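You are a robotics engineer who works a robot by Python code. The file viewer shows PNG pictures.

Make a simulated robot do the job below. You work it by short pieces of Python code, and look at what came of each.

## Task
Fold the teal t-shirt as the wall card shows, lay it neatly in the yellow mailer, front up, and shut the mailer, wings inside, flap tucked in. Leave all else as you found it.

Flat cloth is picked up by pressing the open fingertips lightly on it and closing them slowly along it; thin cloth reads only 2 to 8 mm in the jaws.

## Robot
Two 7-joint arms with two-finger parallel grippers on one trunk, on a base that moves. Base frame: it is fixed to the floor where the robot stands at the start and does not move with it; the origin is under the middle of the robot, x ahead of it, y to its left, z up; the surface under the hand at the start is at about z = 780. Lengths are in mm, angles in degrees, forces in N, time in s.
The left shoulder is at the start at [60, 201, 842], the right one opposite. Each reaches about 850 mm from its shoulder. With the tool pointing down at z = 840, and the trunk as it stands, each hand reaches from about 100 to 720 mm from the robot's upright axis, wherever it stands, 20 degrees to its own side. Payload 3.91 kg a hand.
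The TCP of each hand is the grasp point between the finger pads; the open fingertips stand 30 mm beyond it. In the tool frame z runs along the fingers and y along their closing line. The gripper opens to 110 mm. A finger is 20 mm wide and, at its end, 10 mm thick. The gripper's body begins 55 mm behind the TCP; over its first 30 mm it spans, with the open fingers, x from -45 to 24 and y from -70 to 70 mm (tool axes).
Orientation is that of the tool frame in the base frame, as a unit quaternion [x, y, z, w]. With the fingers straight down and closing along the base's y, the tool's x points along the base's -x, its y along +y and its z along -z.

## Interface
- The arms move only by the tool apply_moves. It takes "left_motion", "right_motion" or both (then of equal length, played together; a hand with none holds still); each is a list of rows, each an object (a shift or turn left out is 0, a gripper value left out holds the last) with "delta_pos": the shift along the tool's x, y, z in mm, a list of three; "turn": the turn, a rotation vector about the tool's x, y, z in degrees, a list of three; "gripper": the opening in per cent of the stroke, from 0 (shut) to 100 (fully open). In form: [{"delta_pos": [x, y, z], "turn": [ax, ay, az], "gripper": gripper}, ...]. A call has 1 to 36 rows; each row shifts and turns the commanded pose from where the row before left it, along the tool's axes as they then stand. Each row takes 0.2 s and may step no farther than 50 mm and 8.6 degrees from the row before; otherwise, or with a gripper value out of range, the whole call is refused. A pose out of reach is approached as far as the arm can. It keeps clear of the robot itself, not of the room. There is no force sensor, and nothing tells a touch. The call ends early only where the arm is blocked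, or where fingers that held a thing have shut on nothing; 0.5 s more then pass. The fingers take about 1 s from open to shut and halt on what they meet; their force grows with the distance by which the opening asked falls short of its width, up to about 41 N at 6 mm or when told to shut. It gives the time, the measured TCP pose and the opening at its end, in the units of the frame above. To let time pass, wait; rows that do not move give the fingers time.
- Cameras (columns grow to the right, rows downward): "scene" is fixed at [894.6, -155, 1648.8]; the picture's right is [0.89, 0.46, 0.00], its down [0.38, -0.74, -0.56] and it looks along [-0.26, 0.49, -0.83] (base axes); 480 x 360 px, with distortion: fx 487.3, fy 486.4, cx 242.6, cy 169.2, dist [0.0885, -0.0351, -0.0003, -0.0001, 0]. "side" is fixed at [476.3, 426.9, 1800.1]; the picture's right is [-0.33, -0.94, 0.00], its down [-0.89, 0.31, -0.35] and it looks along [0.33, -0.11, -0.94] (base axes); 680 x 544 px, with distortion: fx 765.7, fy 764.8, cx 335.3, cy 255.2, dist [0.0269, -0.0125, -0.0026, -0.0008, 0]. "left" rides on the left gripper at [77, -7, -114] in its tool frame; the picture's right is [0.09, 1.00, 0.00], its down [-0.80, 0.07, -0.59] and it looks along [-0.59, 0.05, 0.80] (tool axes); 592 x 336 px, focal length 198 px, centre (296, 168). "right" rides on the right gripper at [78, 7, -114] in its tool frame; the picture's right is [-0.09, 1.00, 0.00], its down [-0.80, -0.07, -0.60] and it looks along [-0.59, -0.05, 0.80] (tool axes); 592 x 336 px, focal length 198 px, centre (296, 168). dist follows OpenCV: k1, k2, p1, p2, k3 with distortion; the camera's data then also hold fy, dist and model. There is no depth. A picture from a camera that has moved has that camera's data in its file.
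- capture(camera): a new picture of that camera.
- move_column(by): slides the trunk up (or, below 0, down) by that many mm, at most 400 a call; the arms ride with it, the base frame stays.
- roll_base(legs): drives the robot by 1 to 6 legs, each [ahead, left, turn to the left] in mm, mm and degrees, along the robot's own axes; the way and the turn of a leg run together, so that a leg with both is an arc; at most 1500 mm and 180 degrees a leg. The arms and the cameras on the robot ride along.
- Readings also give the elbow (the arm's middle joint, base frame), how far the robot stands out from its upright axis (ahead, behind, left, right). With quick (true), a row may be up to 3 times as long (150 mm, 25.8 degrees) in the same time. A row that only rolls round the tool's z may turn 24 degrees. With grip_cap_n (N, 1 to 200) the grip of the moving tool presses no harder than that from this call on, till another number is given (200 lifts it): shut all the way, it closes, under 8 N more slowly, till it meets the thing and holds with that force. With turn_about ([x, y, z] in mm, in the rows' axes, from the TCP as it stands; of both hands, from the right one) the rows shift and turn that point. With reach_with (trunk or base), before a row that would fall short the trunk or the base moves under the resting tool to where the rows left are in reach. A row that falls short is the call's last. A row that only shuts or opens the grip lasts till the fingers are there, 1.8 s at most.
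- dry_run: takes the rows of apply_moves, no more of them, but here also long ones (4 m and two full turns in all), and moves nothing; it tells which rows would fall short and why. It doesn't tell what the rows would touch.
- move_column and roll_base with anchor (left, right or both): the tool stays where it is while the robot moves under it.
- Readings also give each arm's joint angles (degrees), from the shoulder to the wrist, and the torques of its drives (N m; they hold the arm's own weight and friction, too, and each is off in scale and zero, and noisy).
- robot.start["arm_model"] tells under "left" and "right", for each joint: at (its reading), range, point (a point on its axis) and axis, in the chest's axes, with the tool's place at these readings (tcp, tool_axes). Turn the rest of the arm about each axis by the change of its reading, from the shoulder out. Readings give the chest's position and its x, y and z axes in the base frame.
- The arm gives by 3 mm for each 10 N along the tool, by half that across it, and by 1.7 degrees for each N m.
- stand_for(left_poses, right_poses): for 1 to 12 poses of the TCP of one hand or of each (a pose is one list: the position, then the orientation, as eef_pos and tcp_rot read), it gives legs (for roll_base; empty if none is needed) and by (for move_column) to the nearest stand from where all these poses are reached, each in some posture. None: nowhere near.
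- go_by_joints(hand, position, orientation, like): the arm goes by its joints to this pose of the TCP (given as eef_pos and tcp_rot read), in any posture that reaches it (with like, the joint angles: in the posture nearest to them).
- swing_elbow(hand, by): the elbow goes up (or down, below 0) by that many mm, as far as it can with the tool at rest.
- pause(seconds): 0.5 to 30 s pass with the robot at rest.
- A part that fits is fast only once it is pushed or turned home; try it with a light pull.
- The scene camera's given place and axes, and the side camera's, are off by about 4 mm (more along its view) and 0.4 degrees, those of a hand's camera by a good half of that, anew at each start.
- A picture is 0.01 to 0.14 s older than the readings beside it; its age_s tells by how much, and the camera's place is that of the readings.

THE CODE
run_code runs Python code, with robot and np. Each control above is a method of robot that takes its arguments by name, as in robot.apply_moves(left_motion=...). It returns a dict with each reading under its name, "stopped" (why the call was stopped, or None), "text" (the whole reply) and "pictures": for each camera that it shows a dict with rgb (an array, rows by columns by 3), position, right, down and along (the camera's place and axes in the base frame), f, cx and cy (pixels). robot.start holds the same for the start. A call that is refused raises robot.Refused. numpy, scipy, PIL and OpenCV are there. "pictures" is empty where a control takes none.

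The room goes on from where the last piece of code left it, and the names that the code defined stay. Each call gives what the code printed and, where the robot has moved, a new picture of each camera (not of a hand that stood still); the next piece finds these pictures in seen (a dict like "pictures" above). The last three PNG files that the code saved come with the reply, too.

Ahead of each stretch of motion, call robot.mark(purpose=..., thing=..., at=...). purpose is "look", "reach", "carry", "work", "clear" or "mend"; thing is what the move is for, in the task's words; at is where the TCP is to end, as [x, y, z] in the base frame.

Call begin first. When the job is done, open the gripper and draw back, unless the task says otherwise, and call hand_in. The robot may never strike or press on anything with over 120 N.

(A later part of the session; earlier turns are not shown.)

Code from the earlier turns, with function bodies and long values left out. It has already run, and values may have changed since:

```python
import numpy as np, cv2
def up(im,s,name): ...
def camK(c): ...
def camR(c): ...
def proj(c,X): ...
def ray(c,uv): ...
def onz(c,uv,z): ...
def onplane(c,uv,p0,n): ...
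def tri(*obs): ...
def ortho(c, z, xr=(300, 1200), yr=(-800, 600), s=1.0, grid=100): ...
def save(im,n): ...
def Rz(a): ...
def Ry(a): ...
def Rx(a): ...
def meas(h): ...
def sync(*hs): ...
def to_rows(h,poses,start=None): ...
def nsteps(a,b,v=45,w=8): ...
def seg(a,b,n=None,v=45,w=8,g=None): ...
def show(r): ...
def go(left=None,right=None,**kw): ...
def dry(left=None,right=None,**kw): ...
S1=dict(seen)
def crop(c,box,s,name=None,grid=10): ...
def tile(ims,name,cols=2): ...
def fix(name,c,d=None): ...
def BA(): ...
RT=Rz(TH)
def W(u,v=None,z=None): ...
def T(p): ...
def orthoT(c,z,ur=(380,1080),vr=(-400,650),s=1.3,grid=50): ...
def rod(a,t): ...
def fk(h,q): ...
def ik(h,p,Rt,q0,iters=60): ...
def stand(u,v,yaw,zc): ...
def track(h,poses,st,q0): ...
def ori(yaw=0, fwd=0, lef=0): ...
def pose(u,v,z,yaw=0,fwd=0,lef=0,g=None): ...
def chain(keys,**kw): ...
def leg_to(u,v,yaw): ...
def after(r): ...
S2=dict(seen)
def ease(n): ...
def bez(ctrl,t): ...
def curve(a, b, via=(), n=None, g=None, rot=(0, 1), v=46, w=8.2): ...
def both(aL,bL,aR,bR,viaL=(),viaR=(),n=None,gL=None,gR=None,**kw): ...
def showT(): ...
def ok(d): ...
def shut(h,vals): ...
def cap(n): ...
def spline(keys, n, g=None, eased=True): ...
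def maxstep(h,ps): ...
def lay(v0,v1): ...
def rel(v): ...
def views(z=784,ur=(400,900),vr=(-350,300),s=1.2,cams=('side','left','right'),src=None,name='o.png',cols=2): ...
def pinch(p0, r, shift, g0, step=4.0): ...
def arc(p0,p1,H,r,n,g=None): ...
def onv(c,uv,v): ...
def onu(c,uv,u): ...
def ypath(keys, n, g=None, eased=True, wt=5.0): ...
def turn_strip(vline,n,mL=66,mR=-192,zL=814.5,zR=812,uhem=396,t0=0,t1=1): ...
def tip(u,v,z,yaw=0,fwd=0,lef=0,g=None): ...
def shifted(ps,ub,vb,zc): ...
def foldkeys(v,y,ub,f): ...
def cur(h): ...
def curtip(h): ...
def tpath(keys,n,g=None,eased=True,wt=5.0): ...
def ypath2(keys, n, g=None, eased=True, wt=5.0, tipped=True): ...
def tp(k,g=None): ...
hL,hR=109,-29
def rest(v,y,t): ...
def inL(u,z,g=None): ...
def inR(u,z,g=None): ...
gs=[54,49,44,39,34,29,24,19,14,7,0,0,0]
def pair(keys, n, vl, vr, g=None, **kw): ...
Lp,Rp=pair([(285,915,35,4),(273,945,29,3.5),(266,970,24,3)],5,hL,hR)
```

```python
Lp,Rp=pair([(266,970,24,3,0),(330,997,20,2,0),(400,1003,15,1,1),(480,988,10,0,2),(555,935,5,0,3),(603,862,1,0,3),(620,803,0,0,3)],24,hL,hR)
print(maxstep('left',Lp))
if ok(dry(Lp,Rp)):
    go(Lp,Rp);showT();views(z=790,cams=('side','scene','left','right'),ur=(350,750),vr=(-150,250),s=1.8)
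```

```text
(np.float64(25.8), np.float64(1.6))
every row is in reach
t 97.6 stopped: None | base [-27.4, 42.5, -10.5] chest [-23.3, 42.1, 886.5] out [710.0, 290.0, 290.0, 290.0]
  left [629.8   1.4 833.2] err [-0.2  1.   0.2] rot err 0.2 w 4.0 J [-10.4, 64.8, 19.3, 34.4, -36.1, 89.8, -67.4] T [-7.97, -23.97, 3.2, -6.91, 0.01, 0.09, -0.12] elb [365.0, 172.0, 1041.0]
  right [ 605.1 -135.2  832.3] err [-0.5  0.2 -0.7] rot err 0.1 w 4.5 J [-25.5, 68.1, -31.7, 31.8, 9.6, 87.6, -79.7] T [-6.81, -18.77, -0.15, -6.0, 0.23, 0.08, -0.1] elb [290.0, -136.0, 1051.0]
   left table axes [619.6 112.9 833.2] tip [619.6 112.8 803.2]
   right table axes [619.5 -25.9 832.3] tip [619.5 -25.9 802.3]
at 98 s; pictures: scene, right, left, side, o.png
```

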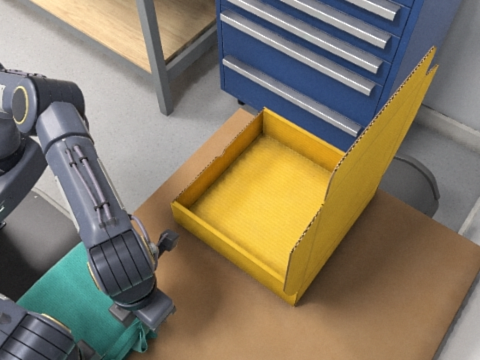

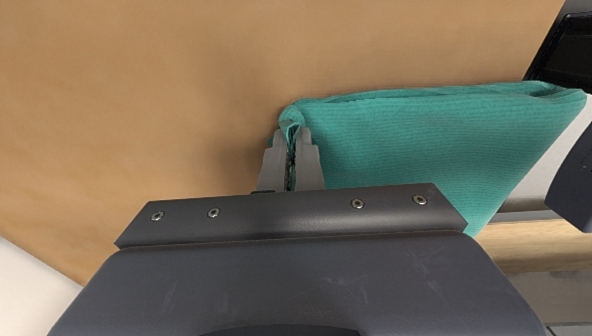

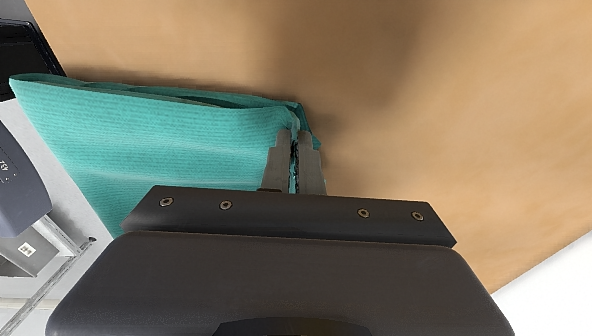

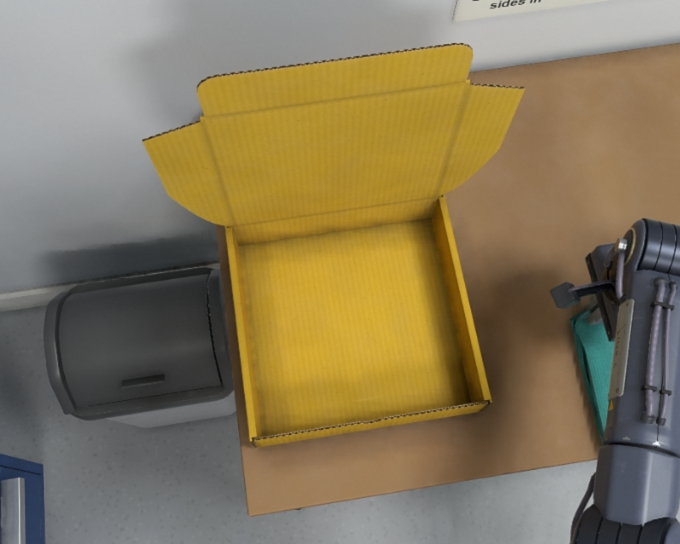

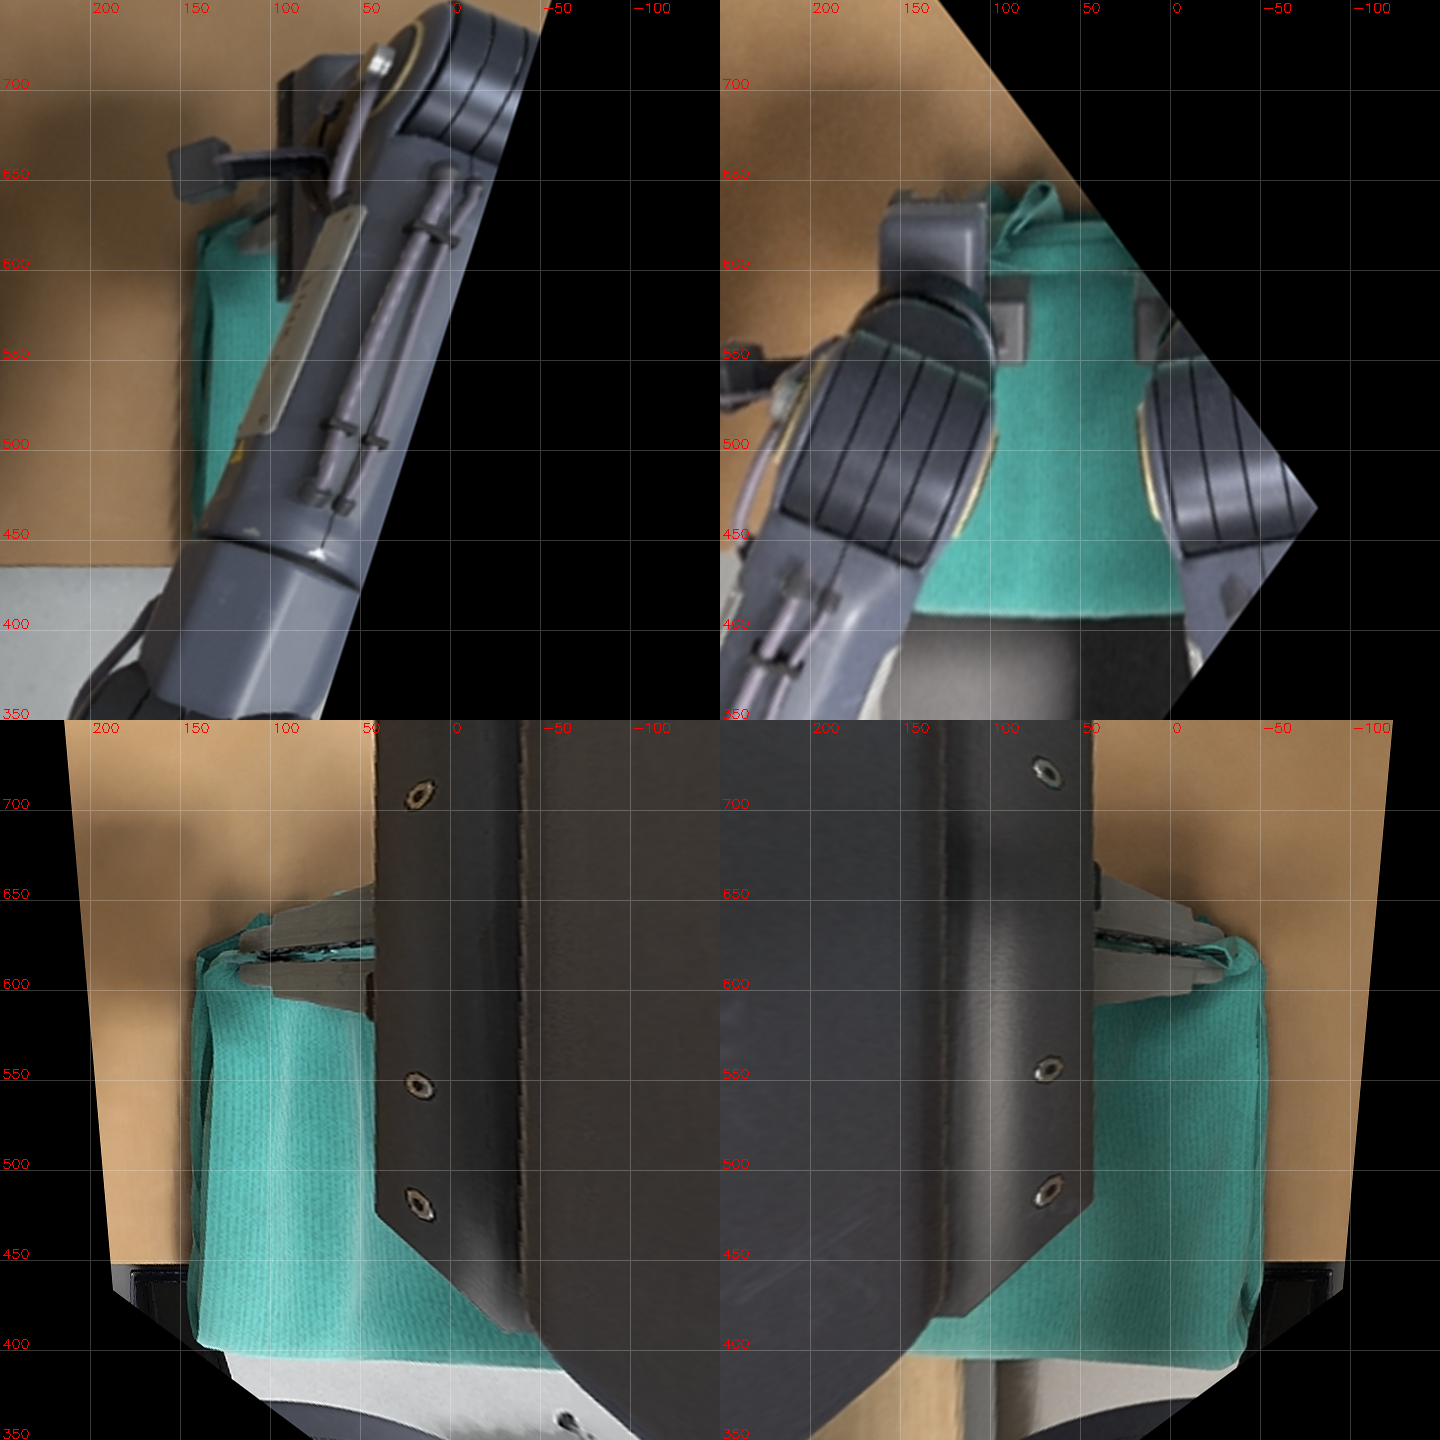

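```python
robot.mark(purpose='clear',thing='teal t-shirt',at=list(W(450,112,930)))
seq=[(623,803,0,14),(630,803,2,28),(639,803,5,40),(648,803,8,40),(657,804,10,40),(661,812,11,40),(658,835,12,40)]
Lp=[tp((u,hL+3,z,-90,f),g) for u,z,f,g in seq];Rp=[tp((u,hR+3,z,90,f),g) for u,z,f,g in seq]
L2,R2=pair([(658,835,12,0,3),(620,885,14,1,3),(540,900,20,2,3),(460,895,28,3,3)],9,hL,hR,g=70)
print(maxstep('left',Lp+L2))
if ok(dry(Lp+L2,Rp+R2)):
    go(Lp+L2,Rp+R2);showT();views(z=795,cams=('side','scene','left','right'),ur=(350,750),vr=(-150,250),s=1.8)
```

```text
(np.float64(34.9), np.float64(3.0))
every row is in reach
t 101.2 stopped: None | base [-27.4, 42.5, -10.5] chest [-24.6, 42.4, 886.8] out [540.0, 290.0, 360.0, 290.0]
  left [457.8  32.9 921.1] err [-1.1  0.9 -0.4] rot err 0.2 w 77.0 J [-12.2, 18.6, 21.8, 103.3, -47.2, 53.1, -38.3] T [-4.04, -11.78, 4.35, -7.74, -0.36, -0.46, -0.05] elb [190.0, 297.0, 1196.0]
  right [ 433.1 -104.6  920. ] err [-1.1  0.7 -1.5] rot err 0.3 w 76.5 J [-70.8, 26.8, -50.8, 102.4, -10.5, 41.2, -64.6] T [-3.15, -4.91, 0.62, -7.16, 0.1, -0.28, -0.05] elb [51.0, -144.0, 1220.0]
   left table axes [444.7 113.4 921.1] tip [458.7 112.7 894.6]
   right table axes [444.8 -26.3 920. ] tip [458.9 -25.5 893.5]
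at 101 s; pictures: scene, right, left, side, o.png
```

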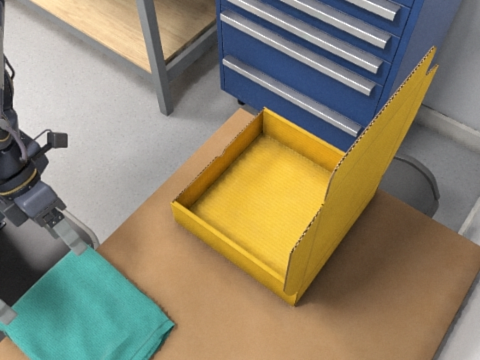

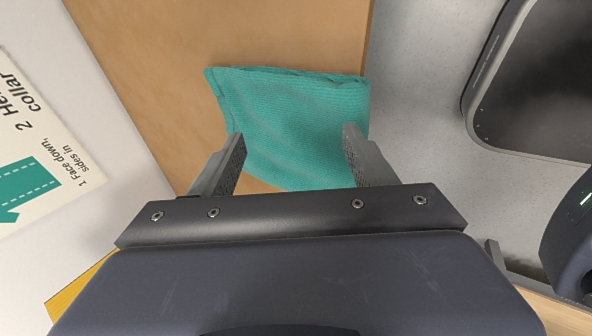

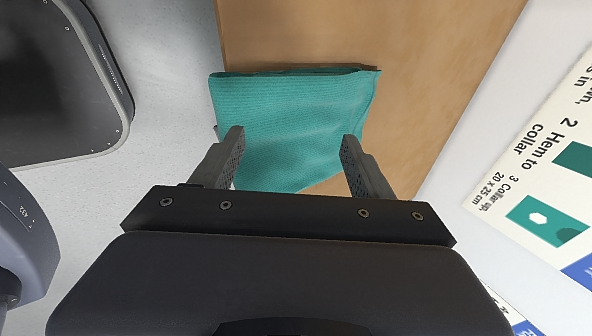

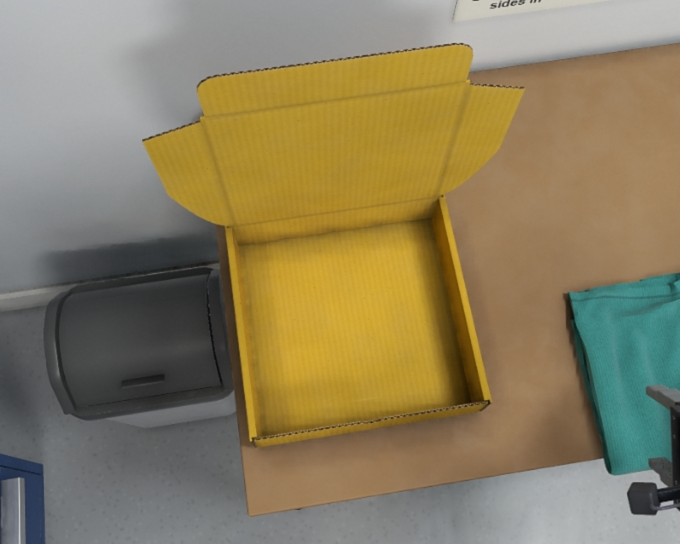

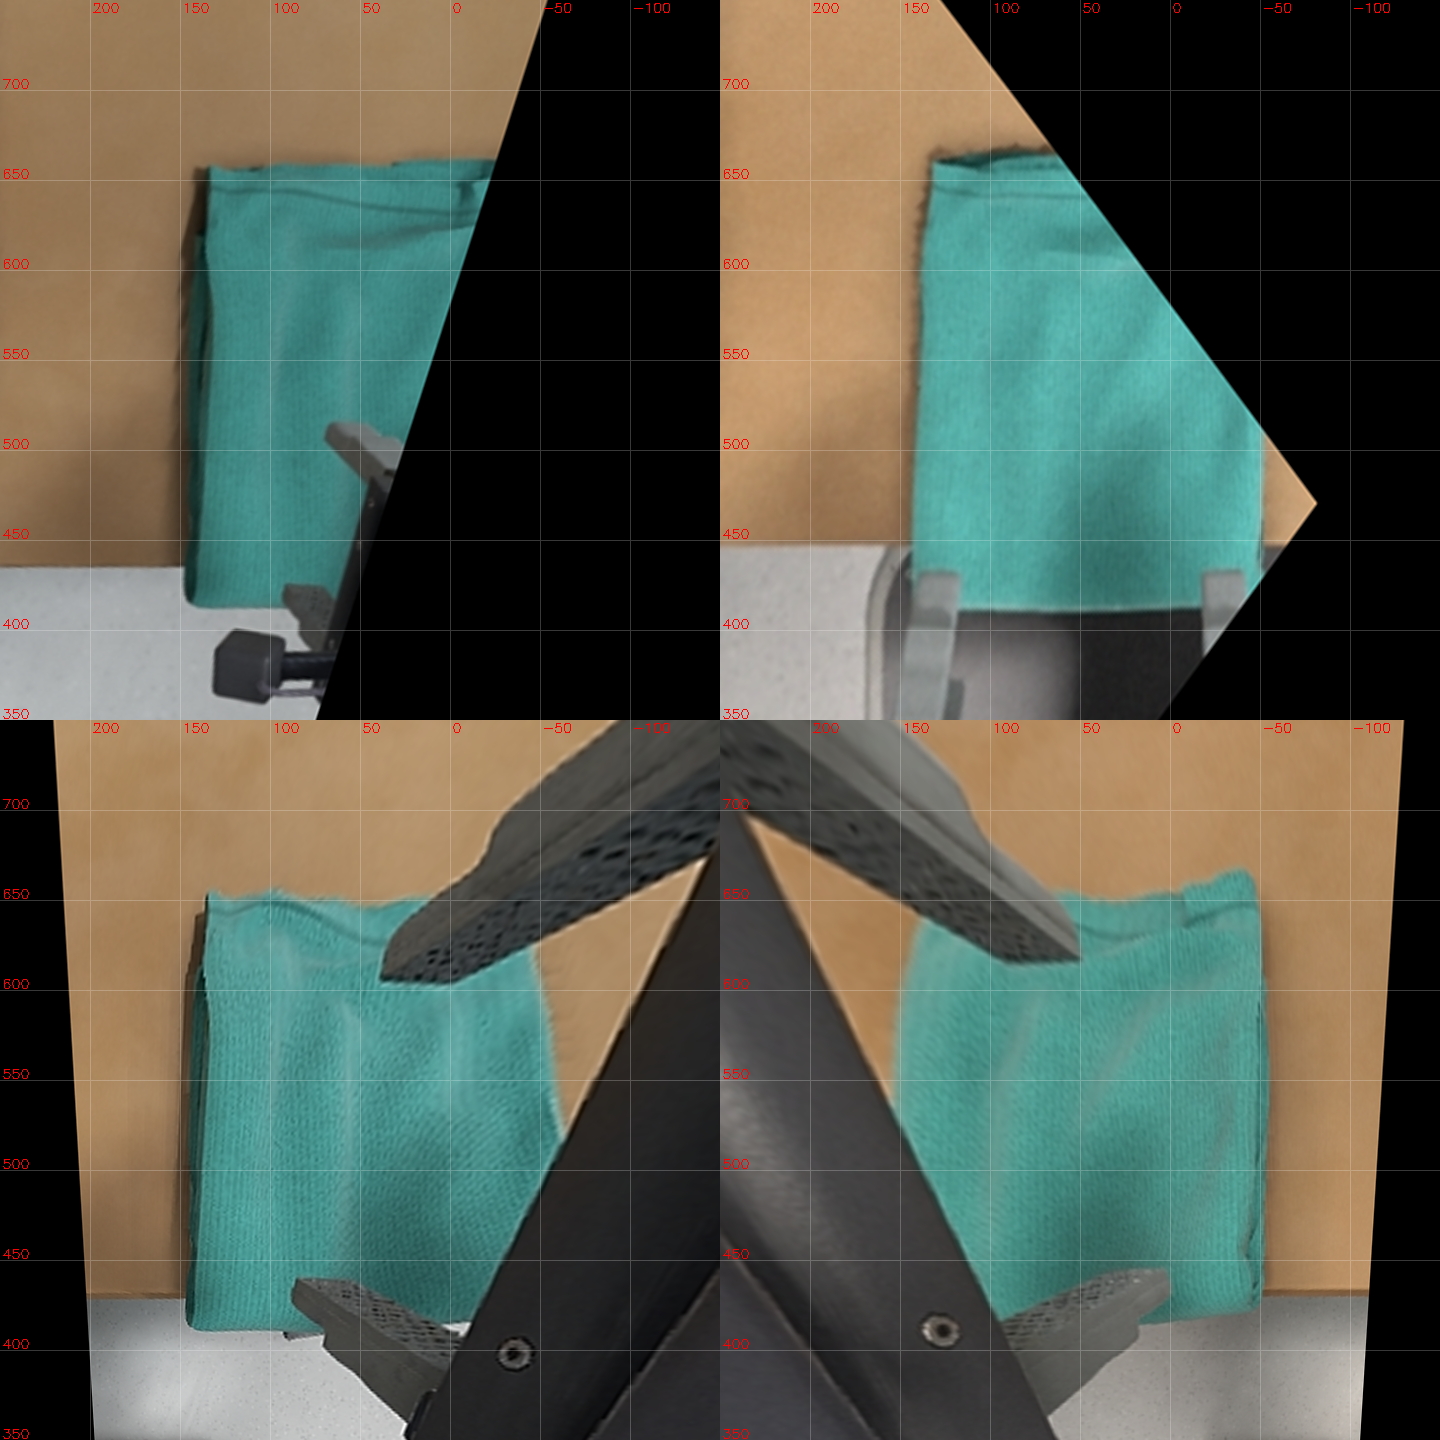

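```python
S8=dict(seen)
robot.mark(purpose='reach',thing='folded t-shirt',at=list(W(405,116,800)))
Lp,Rp=pair([(460,895,28,3,3),(415,862,42,4,5),(392,820,58,5,7),(396,794,65,5,7)],10,hL,hR,g=66)
print(maxstep('left',Lp))
if ok(dry(Lp,Rp)):
    go(Lp,Rp);showT()
    cr=fix('right',cap('right'));cl=fix('left',cap('left'))
    tile([crop(cr,(230,70,370,200),6),crop(cl,(230,70,370,200),6)],'a.png')
    crop(cap('scene'),(60,260,200,360),8,'b.png')
```

```text
(np.float64(17.9), np.float64(5.0))
every row is in reach
t 104.5 stopped: None | base [-27.5, 42.5, -10.5] chest [-24.9, 42.7, 887.6] out [450.0, 290.0, 320.0, 290.0]
  left [382.7  51.6 806.6] err [-1.3  0.4 -0.1] rot err 0.2 w 73.0 J [-19.5, 34.4, 14.2, 147.3, -141.6, 70.7, 61.7] T [-4.0, -10.97, 2.77, -3.04, -0.37, 1.12, -0.17] elb [254.0, 232.0, 1172.0]
  right [357.8 -88.7 805.8] err [-1.   0.6 -0.9] rot err 0.3 w 72.5 J [-86.1, 54.5, -54.0, 144.4, 22.7, -41.4, -68.4] T [-1.7, -8.75, -1.91, -2.78, 0.4, -0.79, -0.08] elb [49.0, 17.0, 1166.0]
   left table axes [367.5 118.6 806.6] tip [394.6 116.2 794. ]
   right table axes [367.9 -23.9 805.8] tip [394.9 -21.7 793. ]
at 104 s; pictures: scene, right, left, side, a.png, b.png
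```

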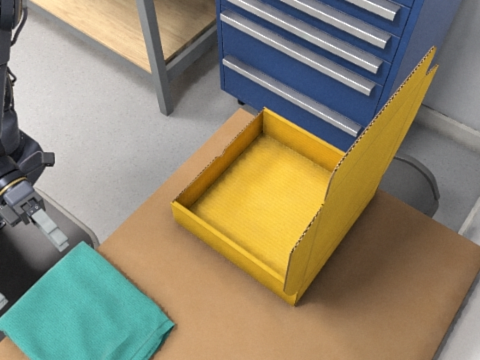

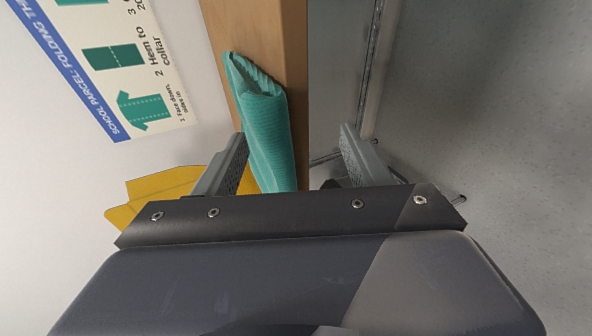

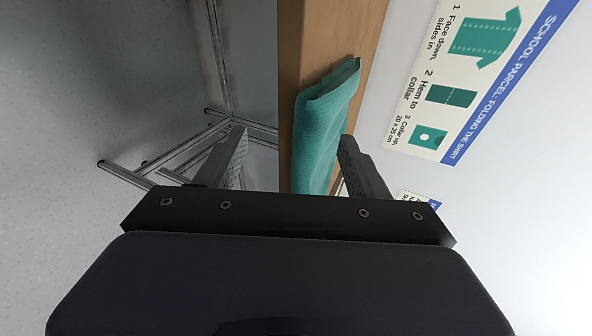

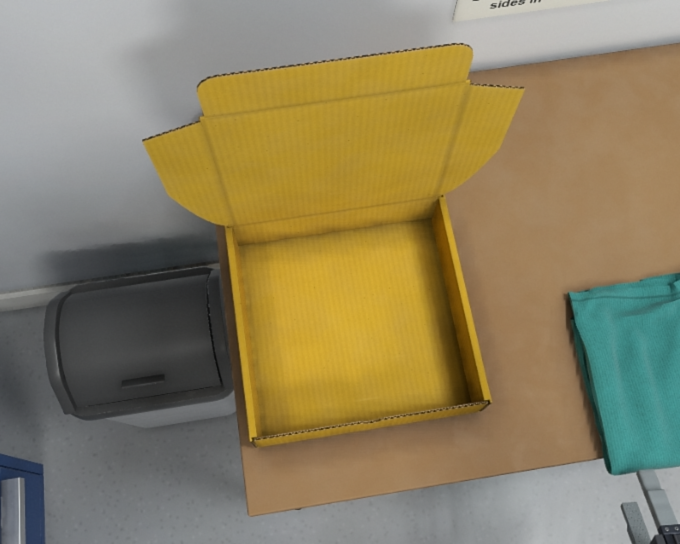

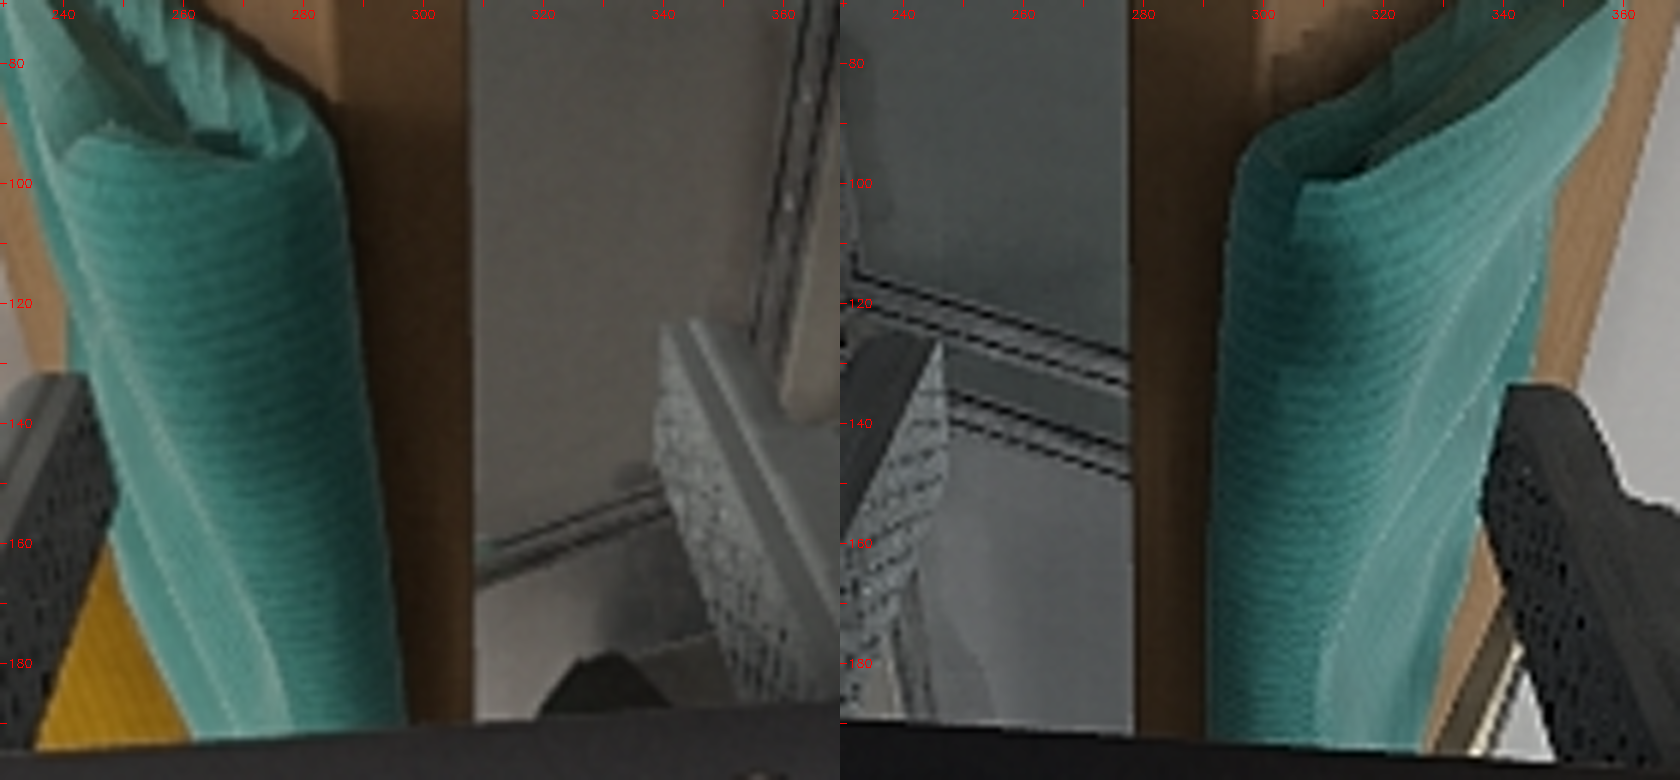

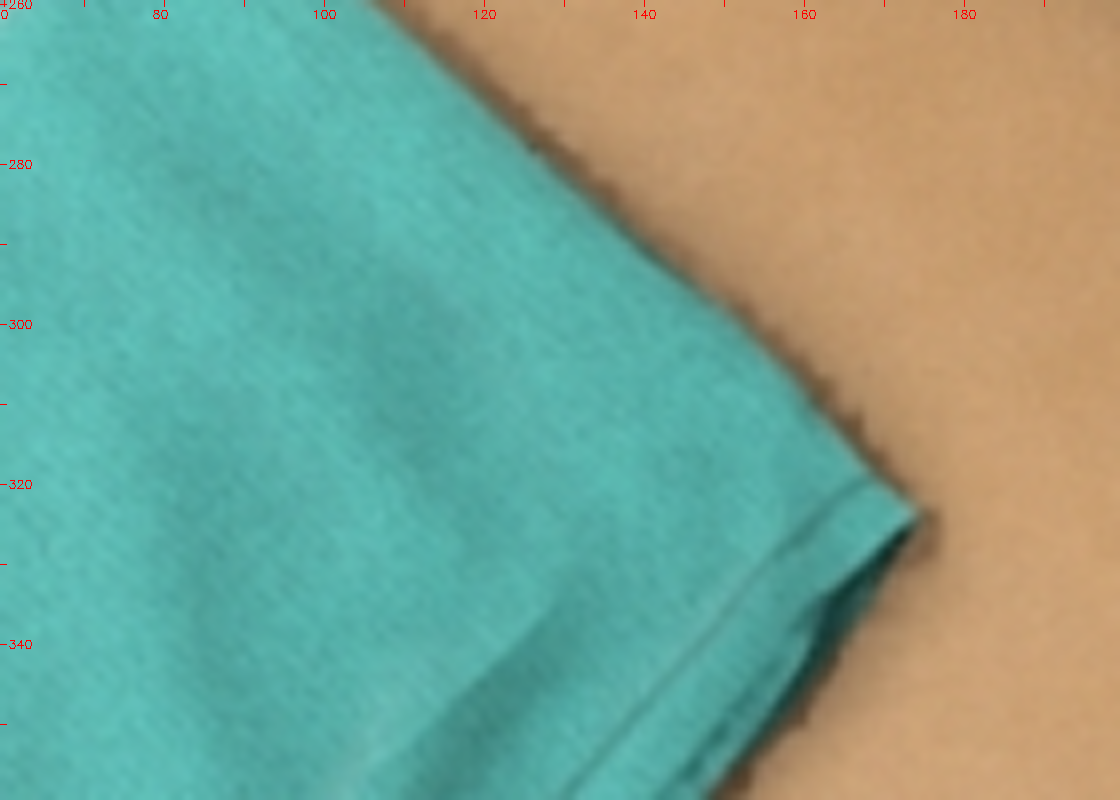

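```python
print(onv(cr,(240,97),-46),onv(cr,(285,92),-46),onv(cl,(358,72),138),onv(cl,(296,97),142))
hL,hR=116,-22
seq=[(402,795,80),(412,796,80),(424,796,80),(436,796,80),(445,795,80),(449,794,80)]
Lp=[inL(*s) for s in seq];Rp=[inR(*s) for s in seq]
gs=[74,68,62,56,50,44,38,32,26,20,14,7,0,0,0]
for i,g in enumerate(gs):
    f=min(1,(80-g)/72);Lp.append(inL(449-15*f,794-7*f+.02*i,g));Rp.append(inR(449-15*f,794-7*f+.02*i,g))
L2,R2=pair([(434,787,65,5),(420,860,50,4),(440,980,25,2),(500,1080,5,0)],8,hL,hR)
if ok(dry(Lp+L2,Rp+R2)):
    go(Lp,Rp);showT()
    tile([crop(cap('right'),(230,70,370,200),6),crop(cap('left'),(230,70,370,200),6)],'a.png')
```

```text
[438.4 -46.  820.1] [427.8 -46.  783.5] [547.3 138.  808.6] [419.8 142.  780.6]
every row is in reach
t 113.9 stopped: None | base [-27.4, 42.5, -10.5] chest [-24.7, 42.7, 887.6] out [470.0, 290.0, 320.0, 290.0]
  left [420.7  44.8 800.4] err [-0.7  0.4  0.4] rot err 0.2 w 8.8 J [-15.5, 35.8, 12.2, 141.0, -146.3, 65.5, 59.2] T [-3.66, -11.96, 2.89, -2.59, -0.42, 0.93, -0.1] elb [265.0, 238.0, 1162.9]
  right [395.6 -94.8 800. ] err [-0.6  1.2  0. ] rot err 0.2 w 8.2 J [-78.4, 56.2, -53.3, 138.6, 17.9, -41.8, -67.8] T [-2.51, -8.11, -1.34, -1.73, 0.37, -0.27, 0.02] elb [87.0, 14.0, 1159.0]
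   left table axes [406.1 118.6 800.4] tip [433.2 116.2 787.7]
   right table axes [406.1 -23.2 800. ] tip [433.2 -20.9 787.4]
at 114 s; pictures: scene, right, left, side, a.png
```

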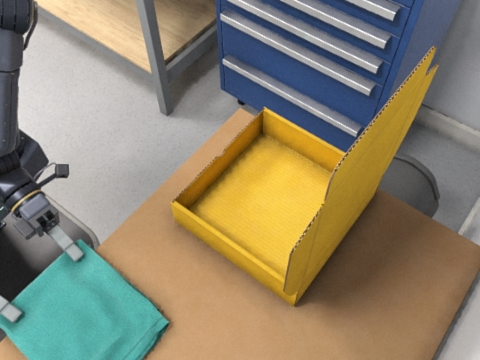

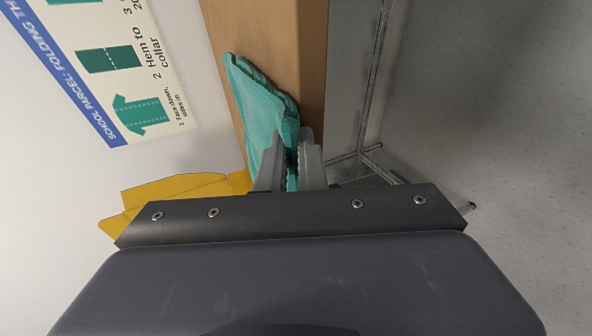

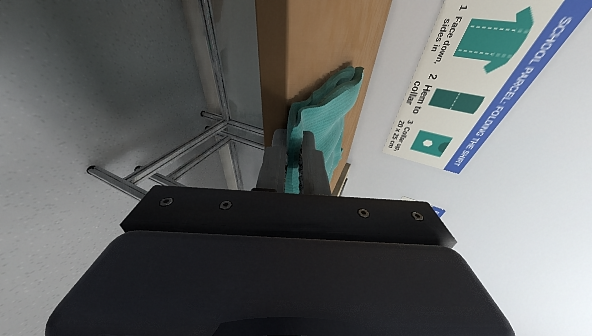

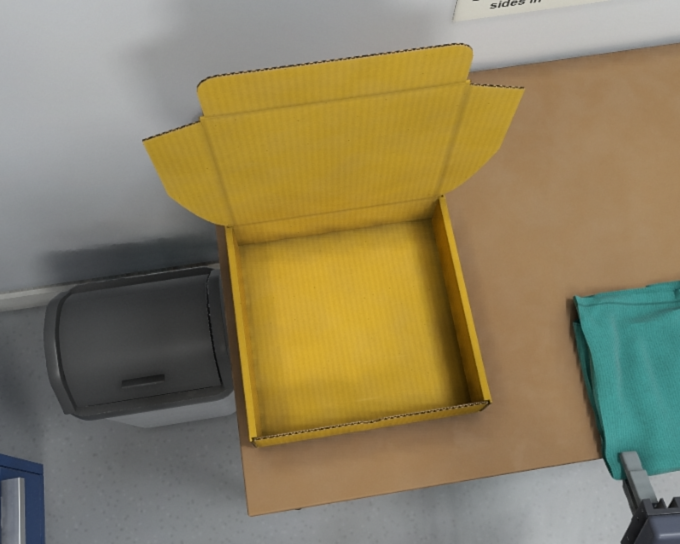

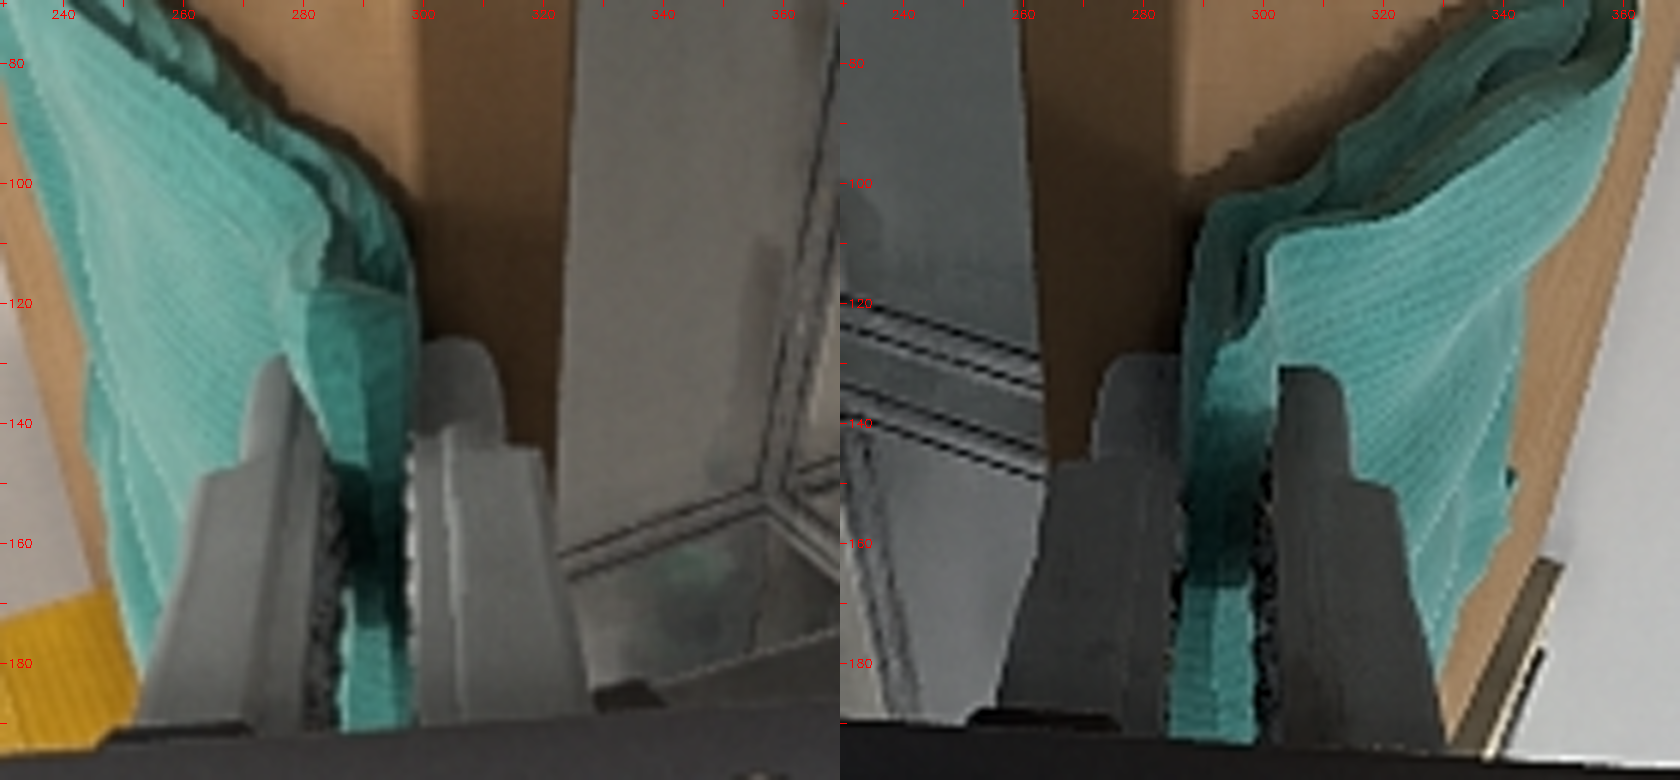

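```python
sd=fix('side',S1['side']);sc=fix('scene',S1['scene']);l2=fix('left',S2['left'])
print('bench leg',T(onz(sc,(167,115),0)),'cabinet',T(onz(sc,(241,104),0)))
for n,uv in [('rear L top outer',(226,226)),('rear R top outer',(443,195)),('front R top outer',(490.5,401.5)),('front L top outer',(249.5,440)),('front R inner',(483,401)),('front L inner',(256.5,437)),('hinge L',(233,226)),('hinge R',(437,197))]: print(n,T(onz(sd,uv,853)))
for n,uv in [('floor rear L',(238.5,244.5)),('floor rear R',(431.5,217.5))]: print(n,T(onz(sd,uv,783)))
# lid drawn on its plane u=802
def orthoU(c,u,vr=(200,680),zr=(820,1220),s=2.6):
    zs=np.arange(zr[1],zr[0],-1/s);ys=np.arange(vr[1],vr[0],-1/s);Z,Y=np.meshgrid(zs,ys,indexing='ij')
    uv=np.nan_to_num(proj(c,np.stack([np.full_like(Z,u),Y,Z],-1)@RT.as_matrix().T).astype(np.float32),nan=-99)
    im=cv2.remap(c['rgb'],uv[...,0],uv[...,1],cv2.INTER_CUBIC).copy();ov=im.copy()
    for z in range(850,zr[1],50): r=int((zr[1]-z)*s);cv2.line(ov,(0,r),(im.shape[1],r),(255,255,255),1);cv2.putText(im,str(z),(2,r-2),0,.5,(255,0,0),1)
    for y in range(int(np.ceil(vr[0]/50)*50),vr[1],50): r=int((vr[1]-y)*s);cv2.line(ov,(r,0),(r,im.shape[0]),(255,255,255),1);cv2.putText(im,str(y),(r+2,14),0,.5,(255,0,0),1)
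    return cv2.addWeighted(im,.75,ov,.25,0)
save(orthoU(sd,803),'a.png')
tile([orthoT(sd,853,(490,830),(260,610),2.2),orthoT(l2,853,(490,830),(260,610),2.2)],'b.png')
```

```text
bench leg [-208.   908.1    0. ] cabinet [  10.4 1157.7   -0. ]
rear L top outer [803.5 583.7 853. ]
rear R top outer [803.3 287.3 853. ]
front R top outer [519.5 286.6 853. ]
front L top outer [519.6 585.7 853. ]
front R inner [521.6 295.6 853. ]
front L inner [521.8 576.9 853. ]
hinge L [802.  574.4 853. ]
hinge R [801.6 296.  853. ]
floor rear L [802.6 575.1 783. ]
floor rear R [801.1 295.  783. ]
at 114 s; pictures: a.png, b.png
```

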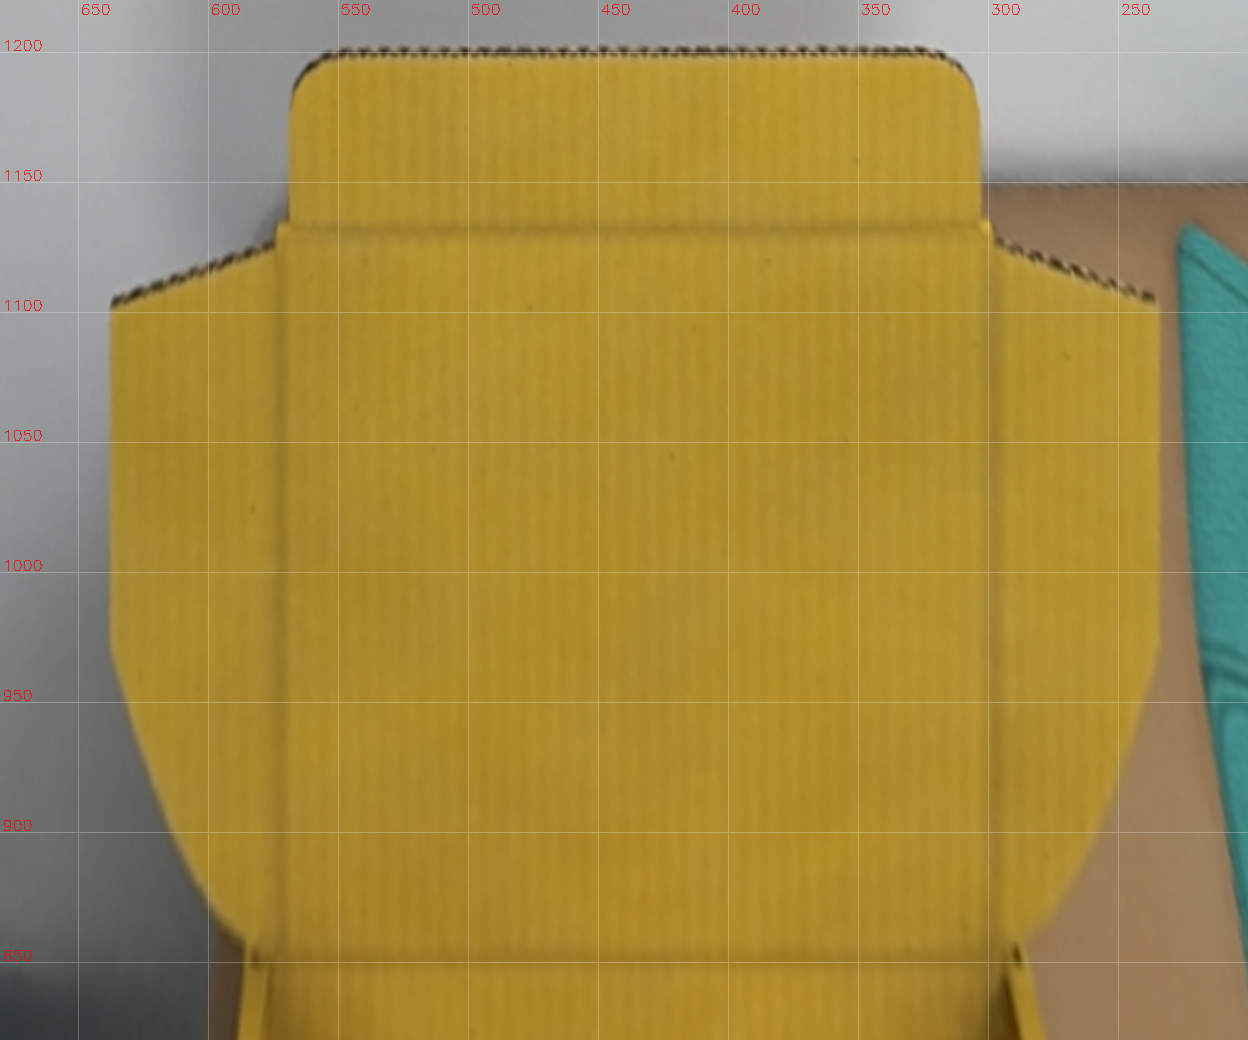

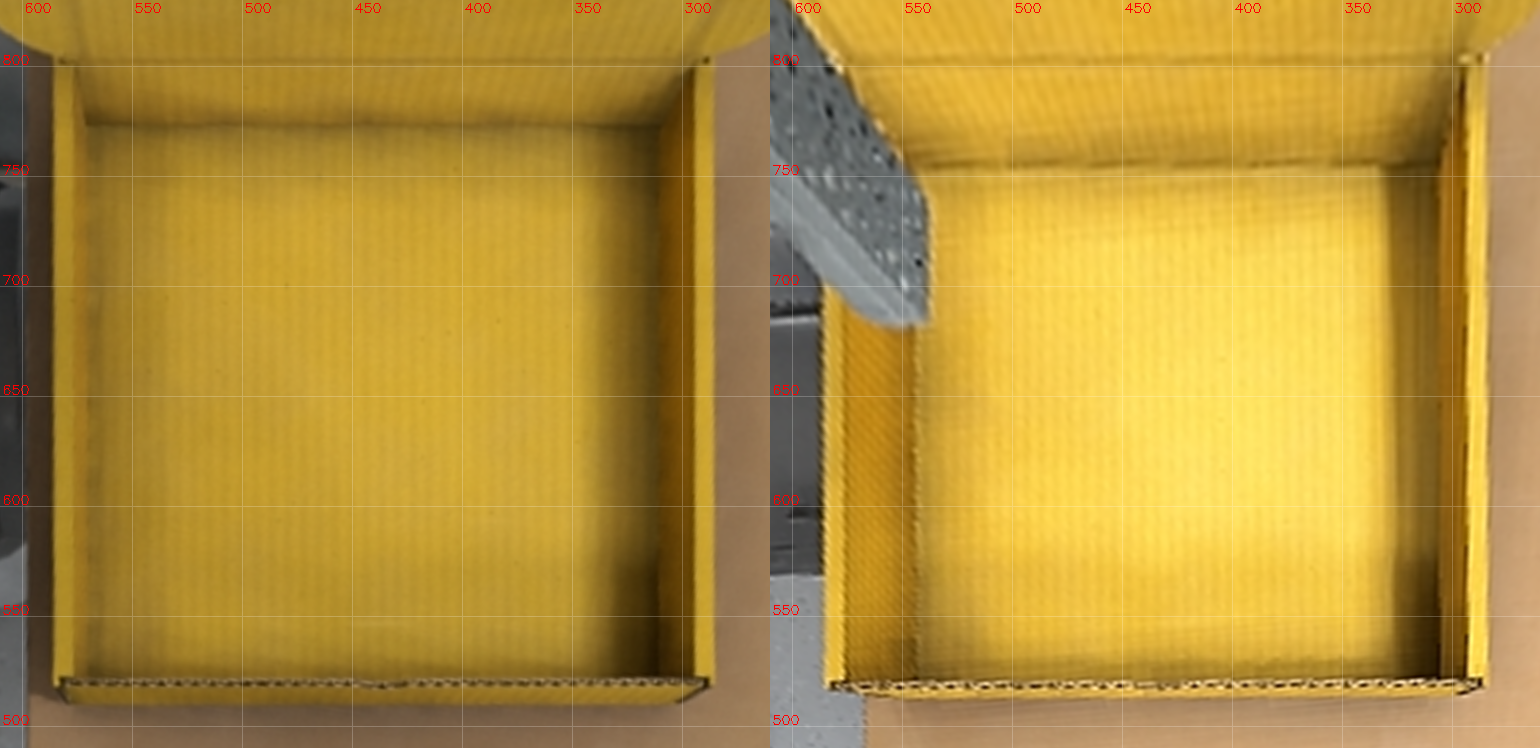

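```python
robot.mark(purpose='carry',thing='folded t-shirt into the yellow mailer',at=list(W(745,505,826)))
Lp,Rp=pair([(434,787.3,65,5),(425,830,58,5),(410,900,42,4),(390,970,24,2),(350,1015,12,0)],18,hL,hR)
print(maxstep('left',Lp))
if ok(dry(Lp,Rp)):
    go(Lp,Rp);showT()
    after(robot.move_column(by=115))
```

```text
(np.float64(17.6), np.float64(4.1))
every row is in reach
t 118.1 stopped: None | base [-27.4, 42.5, -10.5] chest [-24.9, 42.6, 886.8] out [420.0, 290.0, 370.0, 290.0]
  left [ 358.4   53.5 1044.1] err [-0.5  0.2 -0.2] rot err 0.3 w 8.2 J [-23.0, 9.3, 20.9, 88.4, -25.9, 88.5, -46.2] T [-2.41, -8.68, 3.07, -7.97, -0.21, -0.28, -0.12] elb [137.0, 313.0, 1208.0]
  right [ 333.7  -82.  1043.8] err [-0.7  0.5 -0.5] rot err 0.2 w 7.8 J [-99.2, 33.3, -86.6, 86.8, 11.2, 83.9, -77.5] T [-3.33, -4.02, -0.64, -6.44, 0.23, 0.01, 0.02] elb [-19.0, -87.0, 1215.0]
   left table axes [ 343.3  116.1 1044.1] tip [ 349.4  116.1 1014.7]
   right table axes [ 342.9  -21.6 1043.8] tip [ 349.1  -21.6 1014.4]
t 120.1 stopped: None | base [-27.4, 42.5, -10.5] chest [-24.7, 42.7, 1001.6] out [420.0, 290.0, 380.0, 290.0]
  left [ 357.9   54.1 1159.3] err [0. 0. 0.] rot err 0.0 w 8.2 J [-22.5, 9.2, 21.5, 88.5, -26.0, 88.6, -46.1] T [-3.24, -8.38, 3.25, -8.28, -0.13, -0.21, -0.17] elb [136.0, 314.0, 1322.0]
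  right [ 334.2  -81.8 1158.3] err [0. 0. 0.] rot err 0.0 w 7.8 J [-99.3, 33.7, -87.0, 86.9, 11.6, 83.8, -77.9] T [-2.15, -4.62, -1.18, -7.33, 0.18, -0.02, 0.0] elb [-20.0, -85.0, 1329.0]
  base in table axes [-34.5  37. ] -0.3000000000000007 L [ 342.7  116.6 1159.3] R [ 343.4  -21.3 1158.3]
at 120 s; pictures: scene, right, left, side
```

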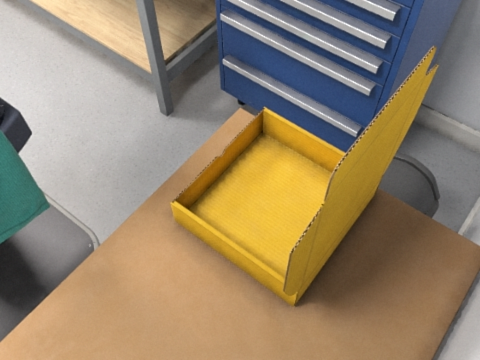

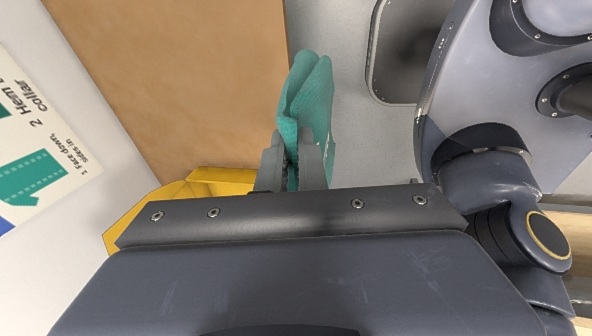

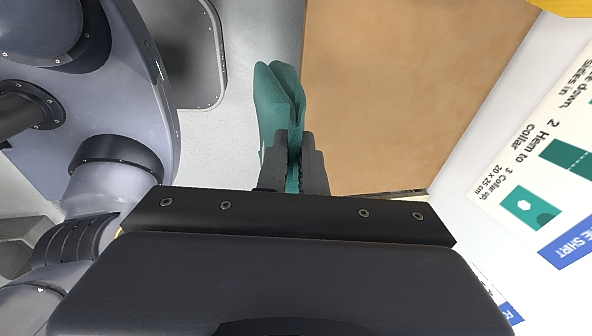

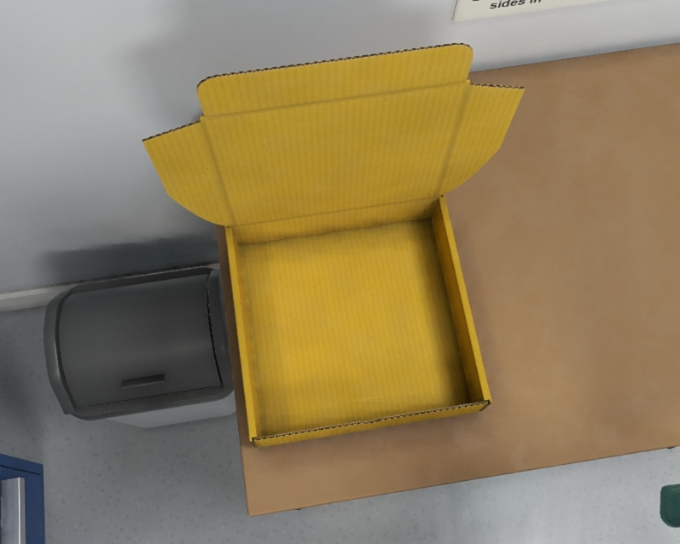

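```python
after(robot.roll_base(legs=[leg_to(175,432,0)]))
tile([crop(cap('right'),(230,30,400,200),5),crop(cap('left'),(200,30,370,200),5),crop(cap('scene'),(60,40,260,260),4)],'a.png')
```

```text
t 123.8 stopped: None | base [254.1, 387.0, -10.3] chest [254.0, 387.4, 1001.6] out [420.0, 290.0, 380.0, 290.0]
  left [ 637.2  400.4 1159.3] err [0. 0. 0.] rot err 0.0 w 8.2 J [-22.5, 9.3, 21.4, 88.4, -26.0, 88.6, -46.1] T [-2.78, -8.09, 3.07, -8.18, -0.17, -0.3, -0.11] elb [414.0, 659.0, 1322.0]
  right [ 613.7  264.5 1158.7] err [0. 0. 0.] rot err 0.0 w 7.8 J [-99.3, 33.6, -87.0, 86.8, 11.6, 83.8, -77.9] T [-2.32, -4.14, -1.11, -7.01, 0.14, -0.1, -0.07] elb [260.0, 259.0, 1330.0]
  base in table axes [181.6 425.9] -0.10000000000000142 L [ 556.2  506.9 1159.3] R [ 557.2  369.  1158.7]
at 124 s; pictures: scene, right, left, side, a.png
```

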